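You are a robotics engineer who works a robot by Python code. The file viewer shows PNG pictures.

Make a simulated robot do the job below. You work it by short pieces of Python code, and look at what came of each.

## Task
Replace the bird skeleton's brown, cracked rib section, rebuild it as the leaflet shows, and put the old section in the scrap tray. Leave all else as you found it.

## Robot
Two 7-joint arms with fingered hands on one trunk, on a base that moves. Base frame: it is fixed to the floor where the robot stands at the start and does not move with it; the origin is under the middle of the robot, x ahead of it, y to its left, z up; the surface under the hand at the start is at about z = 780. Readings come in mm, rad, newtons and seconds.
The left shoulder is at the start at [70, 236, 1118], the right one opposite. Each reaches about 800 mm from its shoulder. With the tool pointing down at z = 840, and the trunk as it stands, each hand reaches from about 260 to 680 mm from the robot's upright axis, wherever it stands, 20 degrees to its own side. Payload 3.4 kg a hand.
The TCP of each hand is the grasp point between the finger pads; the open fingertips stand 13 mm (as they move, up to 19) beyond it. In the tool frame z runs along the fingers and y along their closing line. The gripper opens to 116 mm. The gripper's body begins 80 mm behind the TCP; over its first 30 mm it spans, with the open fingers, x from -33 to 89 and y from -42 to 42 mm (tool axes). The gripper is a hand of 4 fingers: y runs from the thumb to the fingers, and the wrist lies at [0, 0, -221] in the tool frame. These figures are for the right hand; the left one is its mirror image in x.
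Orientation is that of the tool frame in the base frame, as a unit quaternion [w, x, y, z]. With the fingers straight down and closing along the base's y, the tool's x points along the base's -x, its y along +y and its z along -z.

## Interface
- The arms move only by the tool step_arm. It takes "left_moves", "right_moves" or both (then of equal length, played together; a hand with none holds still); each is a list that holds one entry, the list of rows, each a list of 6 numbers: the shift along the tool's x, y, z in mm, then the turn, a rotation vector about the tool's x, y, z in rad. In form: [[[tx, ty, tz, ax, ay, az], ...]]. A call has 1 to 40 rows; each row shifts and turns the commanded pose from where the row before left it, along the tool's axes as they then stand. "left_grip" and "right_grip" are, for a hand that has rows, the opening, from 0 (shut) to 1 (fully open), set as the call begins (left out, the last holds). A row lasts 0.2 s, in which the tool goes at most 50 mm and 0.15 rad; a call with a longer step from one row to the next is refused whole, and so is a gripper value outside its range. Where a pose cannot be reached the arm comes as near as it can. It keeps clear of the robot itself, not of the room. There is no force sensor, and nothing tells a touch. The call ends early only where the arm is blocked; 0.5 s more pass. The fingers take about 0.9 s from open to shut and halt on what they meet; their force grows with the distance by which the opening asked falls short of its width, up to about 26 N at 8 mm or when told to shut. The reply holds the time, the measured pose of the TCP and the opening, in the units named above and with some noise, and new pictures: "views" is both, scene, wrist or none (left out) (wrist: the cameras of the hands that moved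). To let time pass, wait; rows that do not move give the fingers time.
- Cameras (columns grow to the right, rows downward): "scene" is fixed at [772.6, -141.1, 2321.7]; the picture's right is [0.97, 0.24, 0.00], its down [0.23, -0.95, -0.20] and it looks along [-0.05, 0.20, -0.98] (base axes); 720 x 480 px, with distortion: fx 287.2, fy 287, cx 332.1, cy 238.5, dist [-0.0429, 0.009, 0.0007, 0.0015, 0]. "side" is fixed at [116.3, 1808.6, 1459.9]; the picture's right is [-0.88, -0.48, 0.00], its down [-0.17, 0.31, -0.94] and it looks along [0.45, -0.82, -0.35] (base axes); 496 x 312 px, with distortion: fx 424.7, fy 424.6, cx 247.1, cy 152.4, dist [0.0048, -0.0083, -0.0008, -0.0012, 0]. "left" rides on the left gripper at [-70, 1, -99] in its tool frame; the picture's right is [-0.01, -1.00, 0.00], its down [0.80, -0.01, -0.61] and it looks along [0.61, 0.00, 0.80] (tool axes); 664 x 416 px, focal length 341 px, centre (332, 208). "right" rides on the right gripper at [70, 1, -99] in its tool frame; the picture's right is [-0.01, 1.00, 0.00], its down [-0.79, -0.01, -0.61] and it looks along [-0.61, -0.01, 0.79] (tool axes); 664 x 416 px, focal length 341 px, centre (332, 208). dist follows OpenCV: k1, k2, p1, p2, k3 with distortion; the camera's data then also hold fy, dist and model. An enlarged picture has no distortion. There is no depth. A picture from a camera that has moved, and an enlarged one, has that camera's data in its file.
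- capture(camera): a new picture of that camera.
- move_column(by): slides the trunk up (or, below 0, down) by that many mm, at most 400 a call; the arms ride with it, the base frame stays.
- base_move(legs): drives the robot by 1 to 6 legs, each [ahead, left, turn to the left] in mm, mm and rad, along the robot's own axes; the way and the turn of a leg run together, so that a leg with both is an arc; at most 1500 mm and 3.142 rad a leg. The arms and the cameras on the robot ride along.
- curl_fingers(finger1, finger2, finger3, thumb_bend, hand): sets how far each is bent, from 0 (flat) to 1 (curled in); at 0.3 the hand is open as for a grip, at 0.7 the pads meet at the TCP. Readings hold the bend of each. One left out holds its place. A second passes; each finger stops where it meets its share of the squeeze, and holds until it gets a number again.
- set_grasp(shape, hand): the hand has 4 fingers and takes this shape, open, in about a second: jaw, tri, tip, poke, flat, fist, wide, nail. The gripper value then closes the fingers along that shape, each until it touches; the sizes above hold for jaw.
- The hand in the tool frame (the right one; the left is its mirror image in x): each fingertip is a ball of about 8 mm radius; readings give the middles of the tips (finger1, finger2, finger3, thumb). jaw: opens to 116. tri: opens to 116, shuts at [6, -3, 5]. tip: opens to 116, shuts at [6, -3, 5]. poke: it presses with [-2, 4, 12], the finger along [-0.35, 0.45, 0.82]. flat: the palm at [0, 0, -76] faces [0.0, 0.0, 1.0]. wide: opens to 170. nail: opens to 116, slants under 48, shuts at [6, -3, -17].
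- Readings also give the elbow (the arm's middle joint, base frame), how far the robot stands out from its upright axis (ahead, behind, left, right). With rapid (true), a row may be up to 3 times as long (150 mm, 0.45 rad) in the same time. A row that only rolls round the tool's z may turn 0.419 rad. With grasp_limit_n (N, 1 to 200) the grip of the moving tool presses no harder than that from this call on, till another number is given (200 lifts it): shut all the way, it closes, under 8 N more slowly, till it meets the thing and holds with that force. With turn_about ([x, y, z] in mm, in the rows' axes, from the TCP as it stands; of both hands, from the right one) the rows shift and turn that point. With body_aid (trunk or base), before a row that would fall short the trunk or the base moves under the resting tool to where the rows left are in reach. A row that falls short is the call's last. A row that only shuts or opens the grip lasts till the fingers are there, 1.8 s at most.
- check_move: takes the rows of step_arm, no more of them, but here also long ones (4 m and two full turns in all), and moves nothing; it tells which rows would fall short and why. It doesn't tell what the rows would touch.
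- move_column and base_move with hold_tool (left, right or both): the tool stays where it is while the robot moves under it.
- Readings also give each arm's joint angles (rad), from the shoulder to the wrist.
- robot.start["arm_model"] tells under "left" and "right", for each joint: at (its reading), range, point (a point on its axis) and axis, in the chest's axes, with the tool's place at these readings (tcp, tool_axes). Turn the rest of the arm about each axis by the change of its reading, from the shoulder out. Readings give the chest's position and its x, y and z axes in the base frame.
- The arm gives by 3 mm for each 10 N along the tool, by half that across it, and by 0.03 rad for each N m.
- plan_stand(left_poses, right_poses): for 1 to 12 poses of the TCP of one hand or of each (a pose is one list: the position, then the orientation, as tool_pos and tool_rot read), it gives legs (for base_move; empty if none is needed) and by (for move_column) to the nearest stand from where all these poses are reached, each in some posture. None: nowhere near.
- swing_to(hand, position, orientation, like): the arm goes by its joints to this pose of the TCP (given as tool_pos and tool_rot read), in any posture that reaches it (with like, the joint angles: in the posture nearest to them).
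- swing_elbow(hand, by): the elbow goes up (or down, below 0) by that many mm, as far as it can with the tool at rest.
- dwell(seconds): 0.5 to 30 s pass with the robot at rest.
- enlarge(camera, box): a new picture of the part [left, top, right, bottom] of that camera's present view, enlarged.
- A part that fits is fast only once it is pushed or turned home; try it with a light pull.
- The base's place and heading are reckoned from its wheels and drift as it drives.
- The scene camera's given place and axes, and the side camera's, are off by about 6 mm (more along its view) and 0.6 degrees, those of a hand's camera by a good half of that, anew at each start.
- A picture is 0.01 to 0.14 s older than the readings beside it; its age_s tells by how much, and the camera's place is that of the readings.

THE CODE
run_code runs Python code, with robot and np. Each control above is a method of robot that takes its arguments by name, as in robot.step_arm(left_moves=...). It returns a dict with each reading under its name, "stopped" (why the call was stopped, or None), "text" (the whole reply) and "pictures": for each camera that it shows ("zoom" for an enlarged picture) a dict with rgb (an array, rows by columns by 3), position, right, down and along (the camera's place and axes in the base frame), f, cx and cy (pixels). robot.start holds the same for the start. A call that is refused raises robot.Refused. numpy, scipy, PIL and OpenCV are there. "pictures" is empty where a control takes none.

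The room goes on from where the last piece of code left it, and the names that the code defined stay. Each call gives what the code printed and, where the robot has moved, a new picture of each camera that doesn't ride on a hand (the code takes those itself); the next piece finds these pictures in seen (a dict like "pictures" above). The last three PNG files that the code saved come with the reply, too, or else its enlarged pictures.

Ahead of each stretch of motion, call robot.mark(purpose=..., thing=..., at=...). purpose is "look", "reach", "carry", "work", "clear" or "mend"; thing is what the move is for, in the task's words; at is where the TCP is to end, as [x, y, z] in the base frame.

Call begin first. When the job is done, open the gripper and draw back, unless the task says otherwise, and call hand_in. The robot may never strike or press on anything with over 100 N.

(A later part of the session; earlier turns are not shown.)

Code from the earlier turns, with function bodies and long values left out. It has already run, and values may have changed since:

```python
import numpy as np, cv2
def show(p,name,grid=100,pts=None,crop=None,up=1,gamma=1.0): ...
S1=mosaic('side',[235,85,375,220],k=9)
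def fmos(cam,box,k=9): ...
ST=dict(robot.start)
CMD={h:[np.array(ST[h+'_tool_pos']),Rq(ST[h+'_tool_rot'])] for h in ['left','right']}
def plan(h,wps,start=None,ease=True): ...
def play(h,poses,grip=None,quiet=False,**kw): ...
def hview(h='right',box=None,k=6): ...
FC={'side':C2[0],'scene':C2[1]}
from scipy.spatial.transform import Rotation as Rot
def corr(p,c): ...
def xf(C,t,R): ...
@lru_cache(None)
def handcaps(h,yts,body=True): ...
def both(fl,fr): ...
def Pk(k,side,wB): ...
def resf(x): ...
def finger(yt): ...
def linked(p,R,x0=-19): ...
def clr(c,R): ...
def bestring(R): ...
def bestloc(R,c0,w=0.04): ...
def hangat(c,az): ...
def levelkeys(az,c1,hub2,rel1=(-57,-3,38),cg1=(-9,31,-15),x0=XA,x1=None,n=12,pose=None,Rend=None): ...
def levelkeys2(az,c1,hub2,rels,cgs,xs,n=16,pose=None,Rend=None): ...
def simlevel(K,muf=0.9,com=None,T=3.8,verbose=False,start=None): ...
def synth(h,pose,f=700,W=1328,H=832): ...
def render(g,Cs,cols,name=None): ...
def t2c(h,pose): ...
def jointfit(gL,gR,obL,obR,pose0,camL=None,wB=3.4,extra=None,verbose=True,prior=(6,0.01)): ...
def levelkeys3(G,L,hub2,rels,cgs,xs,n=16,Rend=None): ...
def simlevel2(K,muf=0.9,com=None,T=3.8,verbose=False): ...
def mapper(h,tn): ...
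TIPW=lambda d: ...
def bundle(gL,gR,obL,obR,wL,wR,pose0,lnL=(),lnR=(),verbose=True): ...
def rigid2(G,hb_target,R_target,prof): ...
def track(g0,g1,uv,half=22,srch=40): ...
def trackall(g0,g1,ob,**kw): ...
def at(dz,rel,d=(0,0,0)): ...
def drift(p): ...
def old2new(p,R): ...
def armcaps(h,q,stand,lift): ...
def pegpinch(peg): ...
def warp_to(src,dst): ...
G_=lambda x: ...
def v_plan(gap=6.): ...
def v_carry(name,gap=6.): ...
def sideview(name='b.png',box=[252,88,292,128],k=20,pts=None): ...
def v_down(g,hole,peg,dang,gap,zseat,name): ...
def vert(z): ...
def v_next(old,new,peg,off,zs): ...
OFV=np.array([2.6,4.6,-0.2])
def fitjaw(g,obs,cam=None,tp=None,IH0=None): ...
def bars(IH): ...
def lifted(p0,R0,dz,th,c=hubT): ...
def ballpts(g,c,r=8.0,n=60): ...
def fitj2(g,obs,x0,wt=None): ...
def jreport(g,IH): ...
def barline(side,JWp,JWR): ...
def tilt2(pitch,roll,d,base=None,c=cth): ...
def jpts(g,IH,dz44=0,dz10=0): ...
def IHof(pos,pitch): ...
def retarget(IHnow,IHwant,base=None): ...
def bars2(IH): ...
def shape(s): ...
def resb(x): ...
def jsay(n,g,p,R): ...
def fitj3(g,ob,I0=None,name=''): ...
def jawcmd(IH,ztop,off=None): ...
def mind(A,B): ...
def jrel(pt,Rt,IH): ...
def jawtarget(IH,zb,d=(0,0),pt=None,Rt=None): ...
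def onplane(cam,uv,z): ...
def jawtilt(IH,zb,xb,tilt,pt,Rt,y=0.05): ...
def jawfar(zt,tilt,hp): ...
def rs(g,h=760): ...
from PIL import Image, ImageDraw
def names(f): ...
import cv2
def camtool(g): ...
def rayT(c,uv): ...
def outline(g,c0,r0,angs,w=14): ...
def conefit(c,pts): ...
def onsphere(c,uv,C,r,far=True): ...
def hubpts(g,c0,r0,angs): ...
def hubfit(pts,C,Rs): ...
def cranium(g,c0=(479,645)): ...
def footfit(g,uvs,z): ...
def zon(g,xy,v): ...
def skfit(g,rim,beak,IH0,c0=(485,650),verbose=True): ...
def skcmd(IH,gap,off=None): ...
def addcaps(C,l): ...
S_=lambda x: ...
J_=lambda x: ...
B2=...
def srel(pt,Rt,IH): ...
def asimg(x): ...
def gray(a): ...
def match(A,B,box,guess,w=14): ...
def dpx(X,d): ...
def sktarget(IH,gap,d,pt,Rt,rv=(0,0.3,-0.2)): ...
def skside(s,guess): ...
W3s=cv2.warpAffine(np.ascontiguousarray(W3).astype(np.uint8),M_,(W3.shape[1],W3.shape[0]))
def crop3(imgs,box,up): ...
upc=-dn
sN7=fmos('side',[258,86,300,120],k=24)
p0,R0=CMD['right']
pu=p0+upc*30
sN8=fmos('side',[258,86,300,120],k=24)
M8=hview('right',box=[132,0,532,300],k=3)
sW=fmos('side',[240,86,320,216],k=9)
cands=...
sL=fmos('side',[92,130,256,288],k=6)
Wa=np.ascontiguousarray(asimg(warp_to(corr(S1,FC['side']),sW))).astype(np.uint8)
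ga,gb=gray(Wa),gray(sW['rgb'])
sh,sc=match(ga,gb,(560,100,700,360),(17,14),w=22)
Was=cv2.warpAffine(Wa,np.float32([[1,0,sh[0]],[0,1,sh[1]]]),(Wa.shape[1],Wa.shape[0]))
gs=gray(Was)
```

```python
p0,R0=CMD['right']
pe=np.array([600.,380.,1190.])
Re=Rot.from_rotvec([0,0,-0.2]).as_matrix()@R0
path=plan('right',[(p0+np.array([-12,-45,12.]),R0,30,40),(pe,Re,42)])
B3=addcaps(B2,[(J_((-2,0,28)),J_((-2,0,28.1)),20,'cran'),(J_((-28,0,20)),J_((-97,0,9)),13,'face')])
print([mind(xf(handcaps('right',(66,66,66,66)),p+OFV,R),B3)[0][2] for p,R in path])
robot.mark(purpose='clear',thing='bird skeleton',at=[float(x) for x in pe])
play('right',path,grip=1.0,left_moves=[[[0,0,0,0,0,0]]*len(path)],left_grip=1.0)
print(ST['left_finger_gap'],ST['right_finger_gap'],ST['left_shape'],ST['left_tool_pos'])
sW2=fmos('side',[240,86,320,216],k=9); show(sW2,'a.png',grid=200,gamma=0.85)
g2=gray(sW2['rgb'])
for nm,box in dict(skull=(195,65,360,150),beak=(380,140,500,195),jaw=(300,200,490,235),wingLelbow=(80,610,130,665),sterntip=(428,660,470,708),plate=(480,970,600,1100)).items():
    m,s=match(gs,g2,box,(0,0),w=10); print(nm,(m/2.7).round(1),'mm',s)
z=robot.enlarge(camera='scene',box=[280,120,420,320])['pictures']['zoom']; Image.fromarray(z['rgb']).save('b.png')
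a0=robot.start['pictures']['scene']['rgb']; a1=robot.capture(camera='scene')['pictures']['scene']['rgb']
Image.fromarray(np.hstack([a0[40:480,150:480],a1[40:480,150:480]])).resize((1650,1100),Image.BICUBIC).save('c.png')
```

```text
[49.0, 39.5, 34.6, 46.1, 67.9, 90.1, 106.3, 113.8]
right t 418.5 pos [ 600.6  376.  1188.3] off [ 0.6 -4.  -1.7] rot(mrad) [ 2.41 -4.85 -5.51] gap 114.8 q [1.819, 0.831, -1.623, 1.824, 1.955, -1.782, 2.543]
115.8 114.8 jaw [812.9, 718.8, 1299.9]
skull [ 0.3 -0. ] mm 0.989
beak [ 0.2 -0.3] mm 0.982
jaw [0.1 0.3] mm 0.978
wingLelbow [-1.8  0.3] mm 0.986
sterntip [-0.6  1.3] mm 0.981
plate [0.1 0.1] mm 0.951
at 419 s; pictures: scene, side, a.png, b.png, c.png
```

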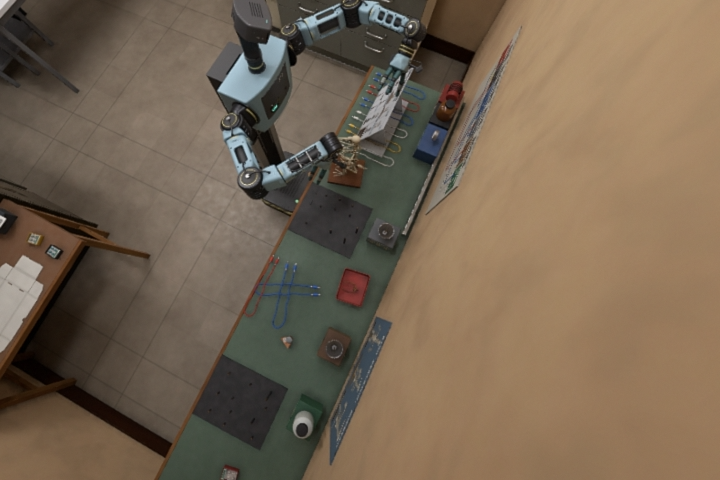

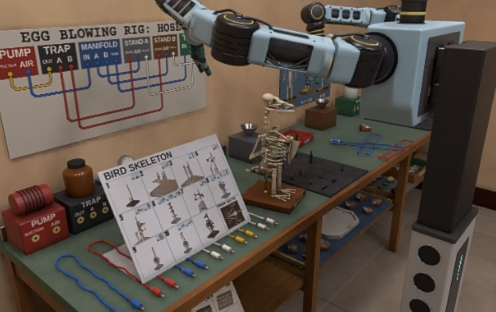

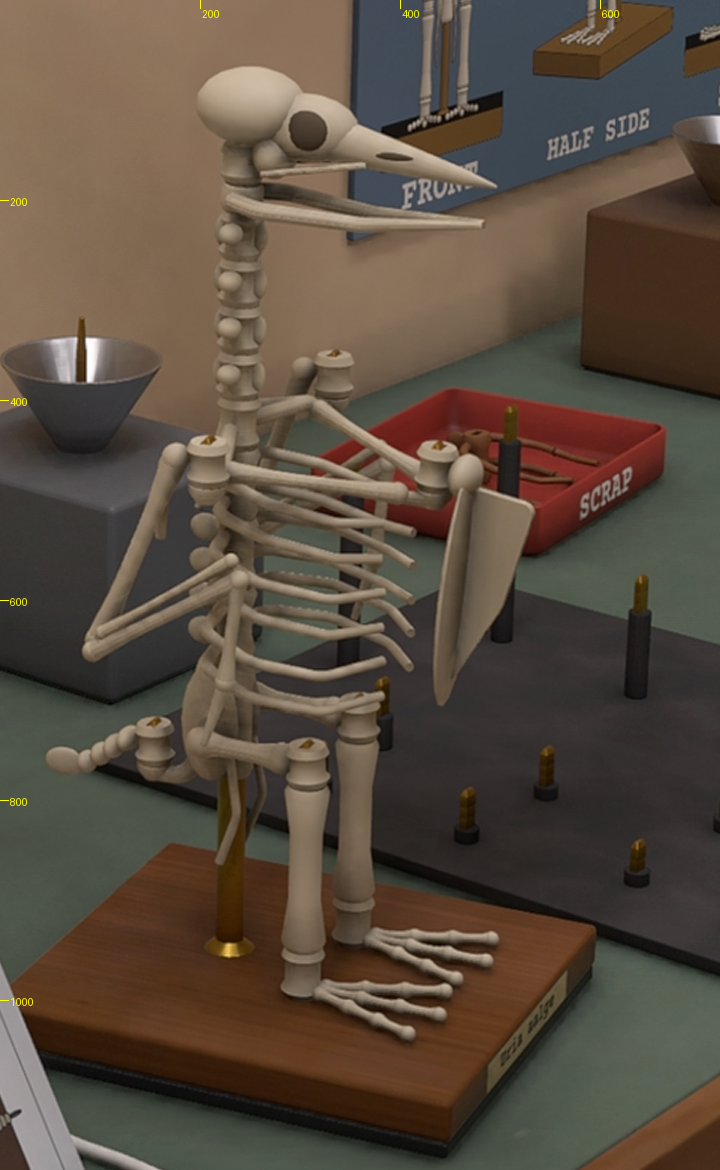

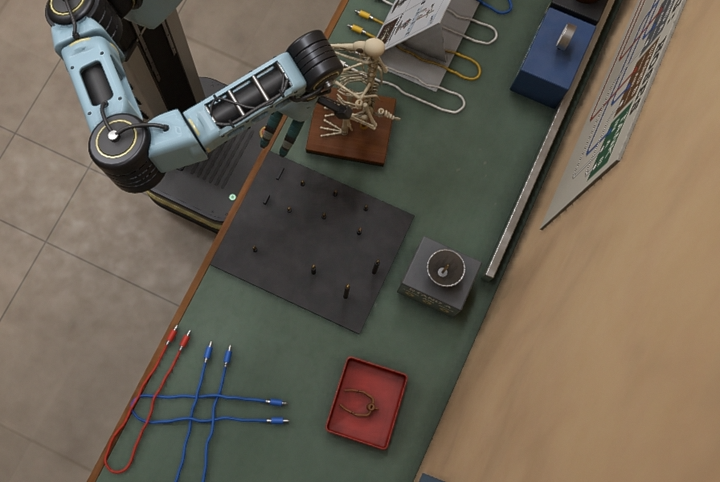

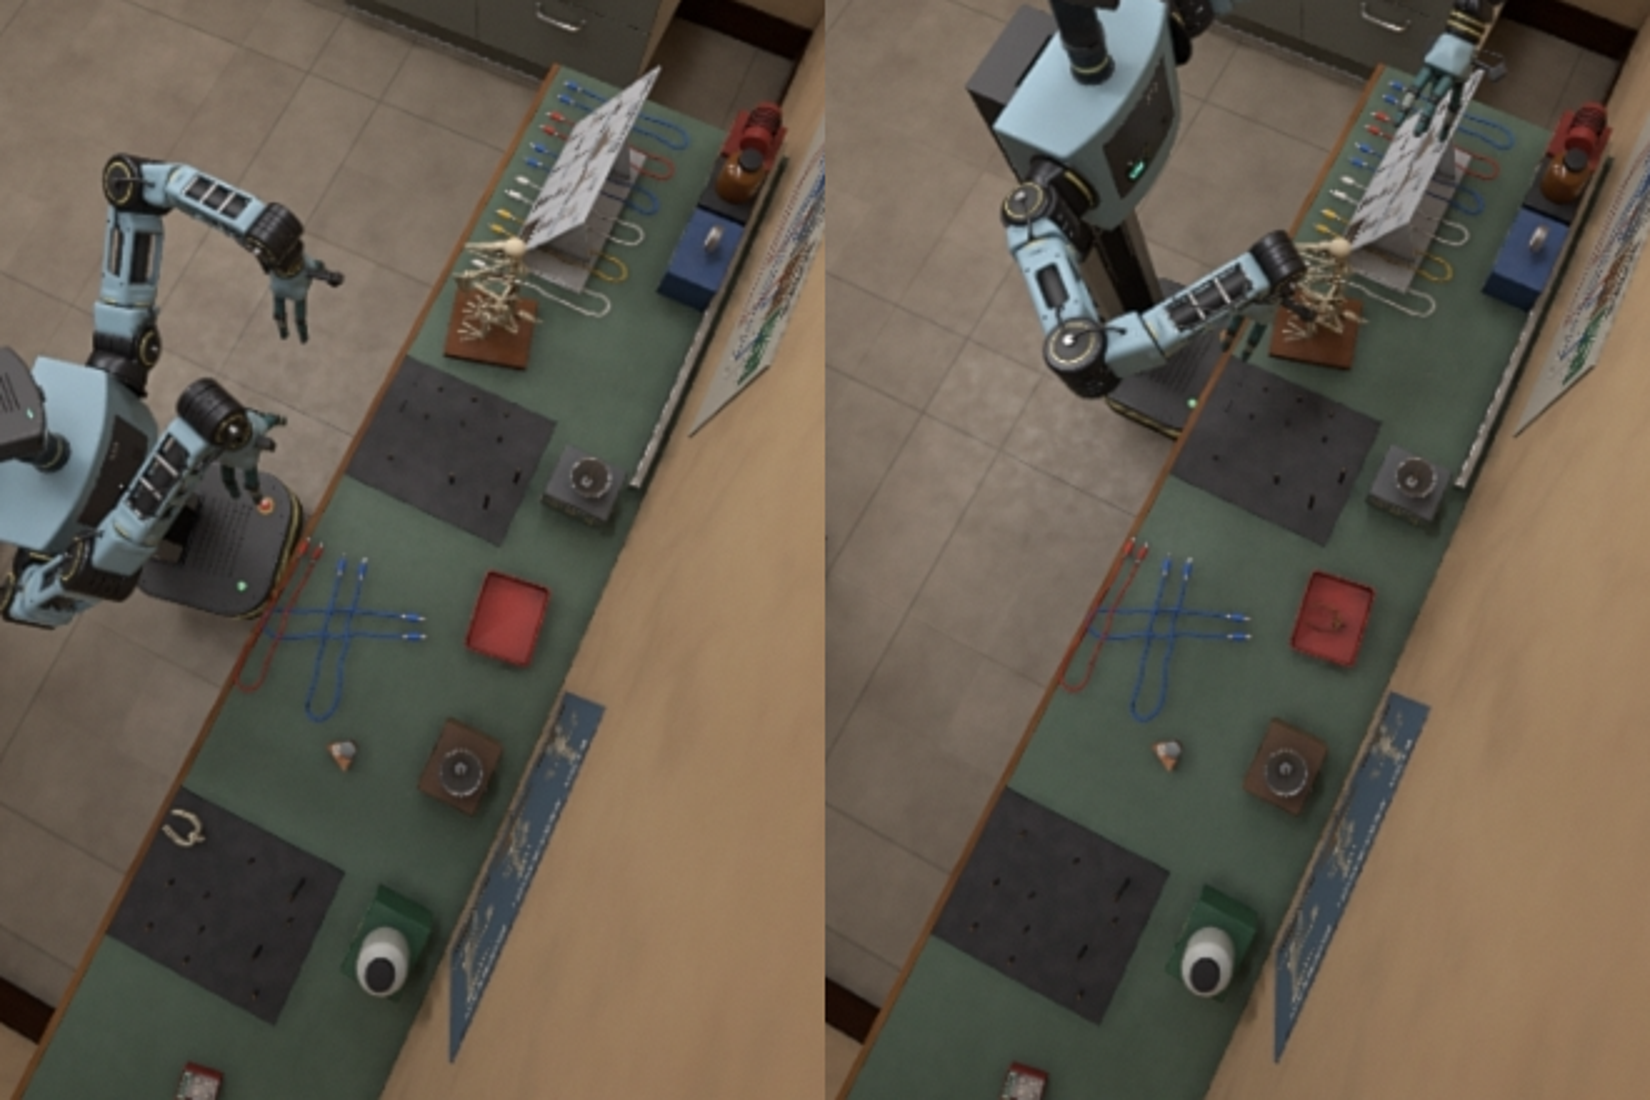

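Request:
hand_in()

```text
Handed in.
```

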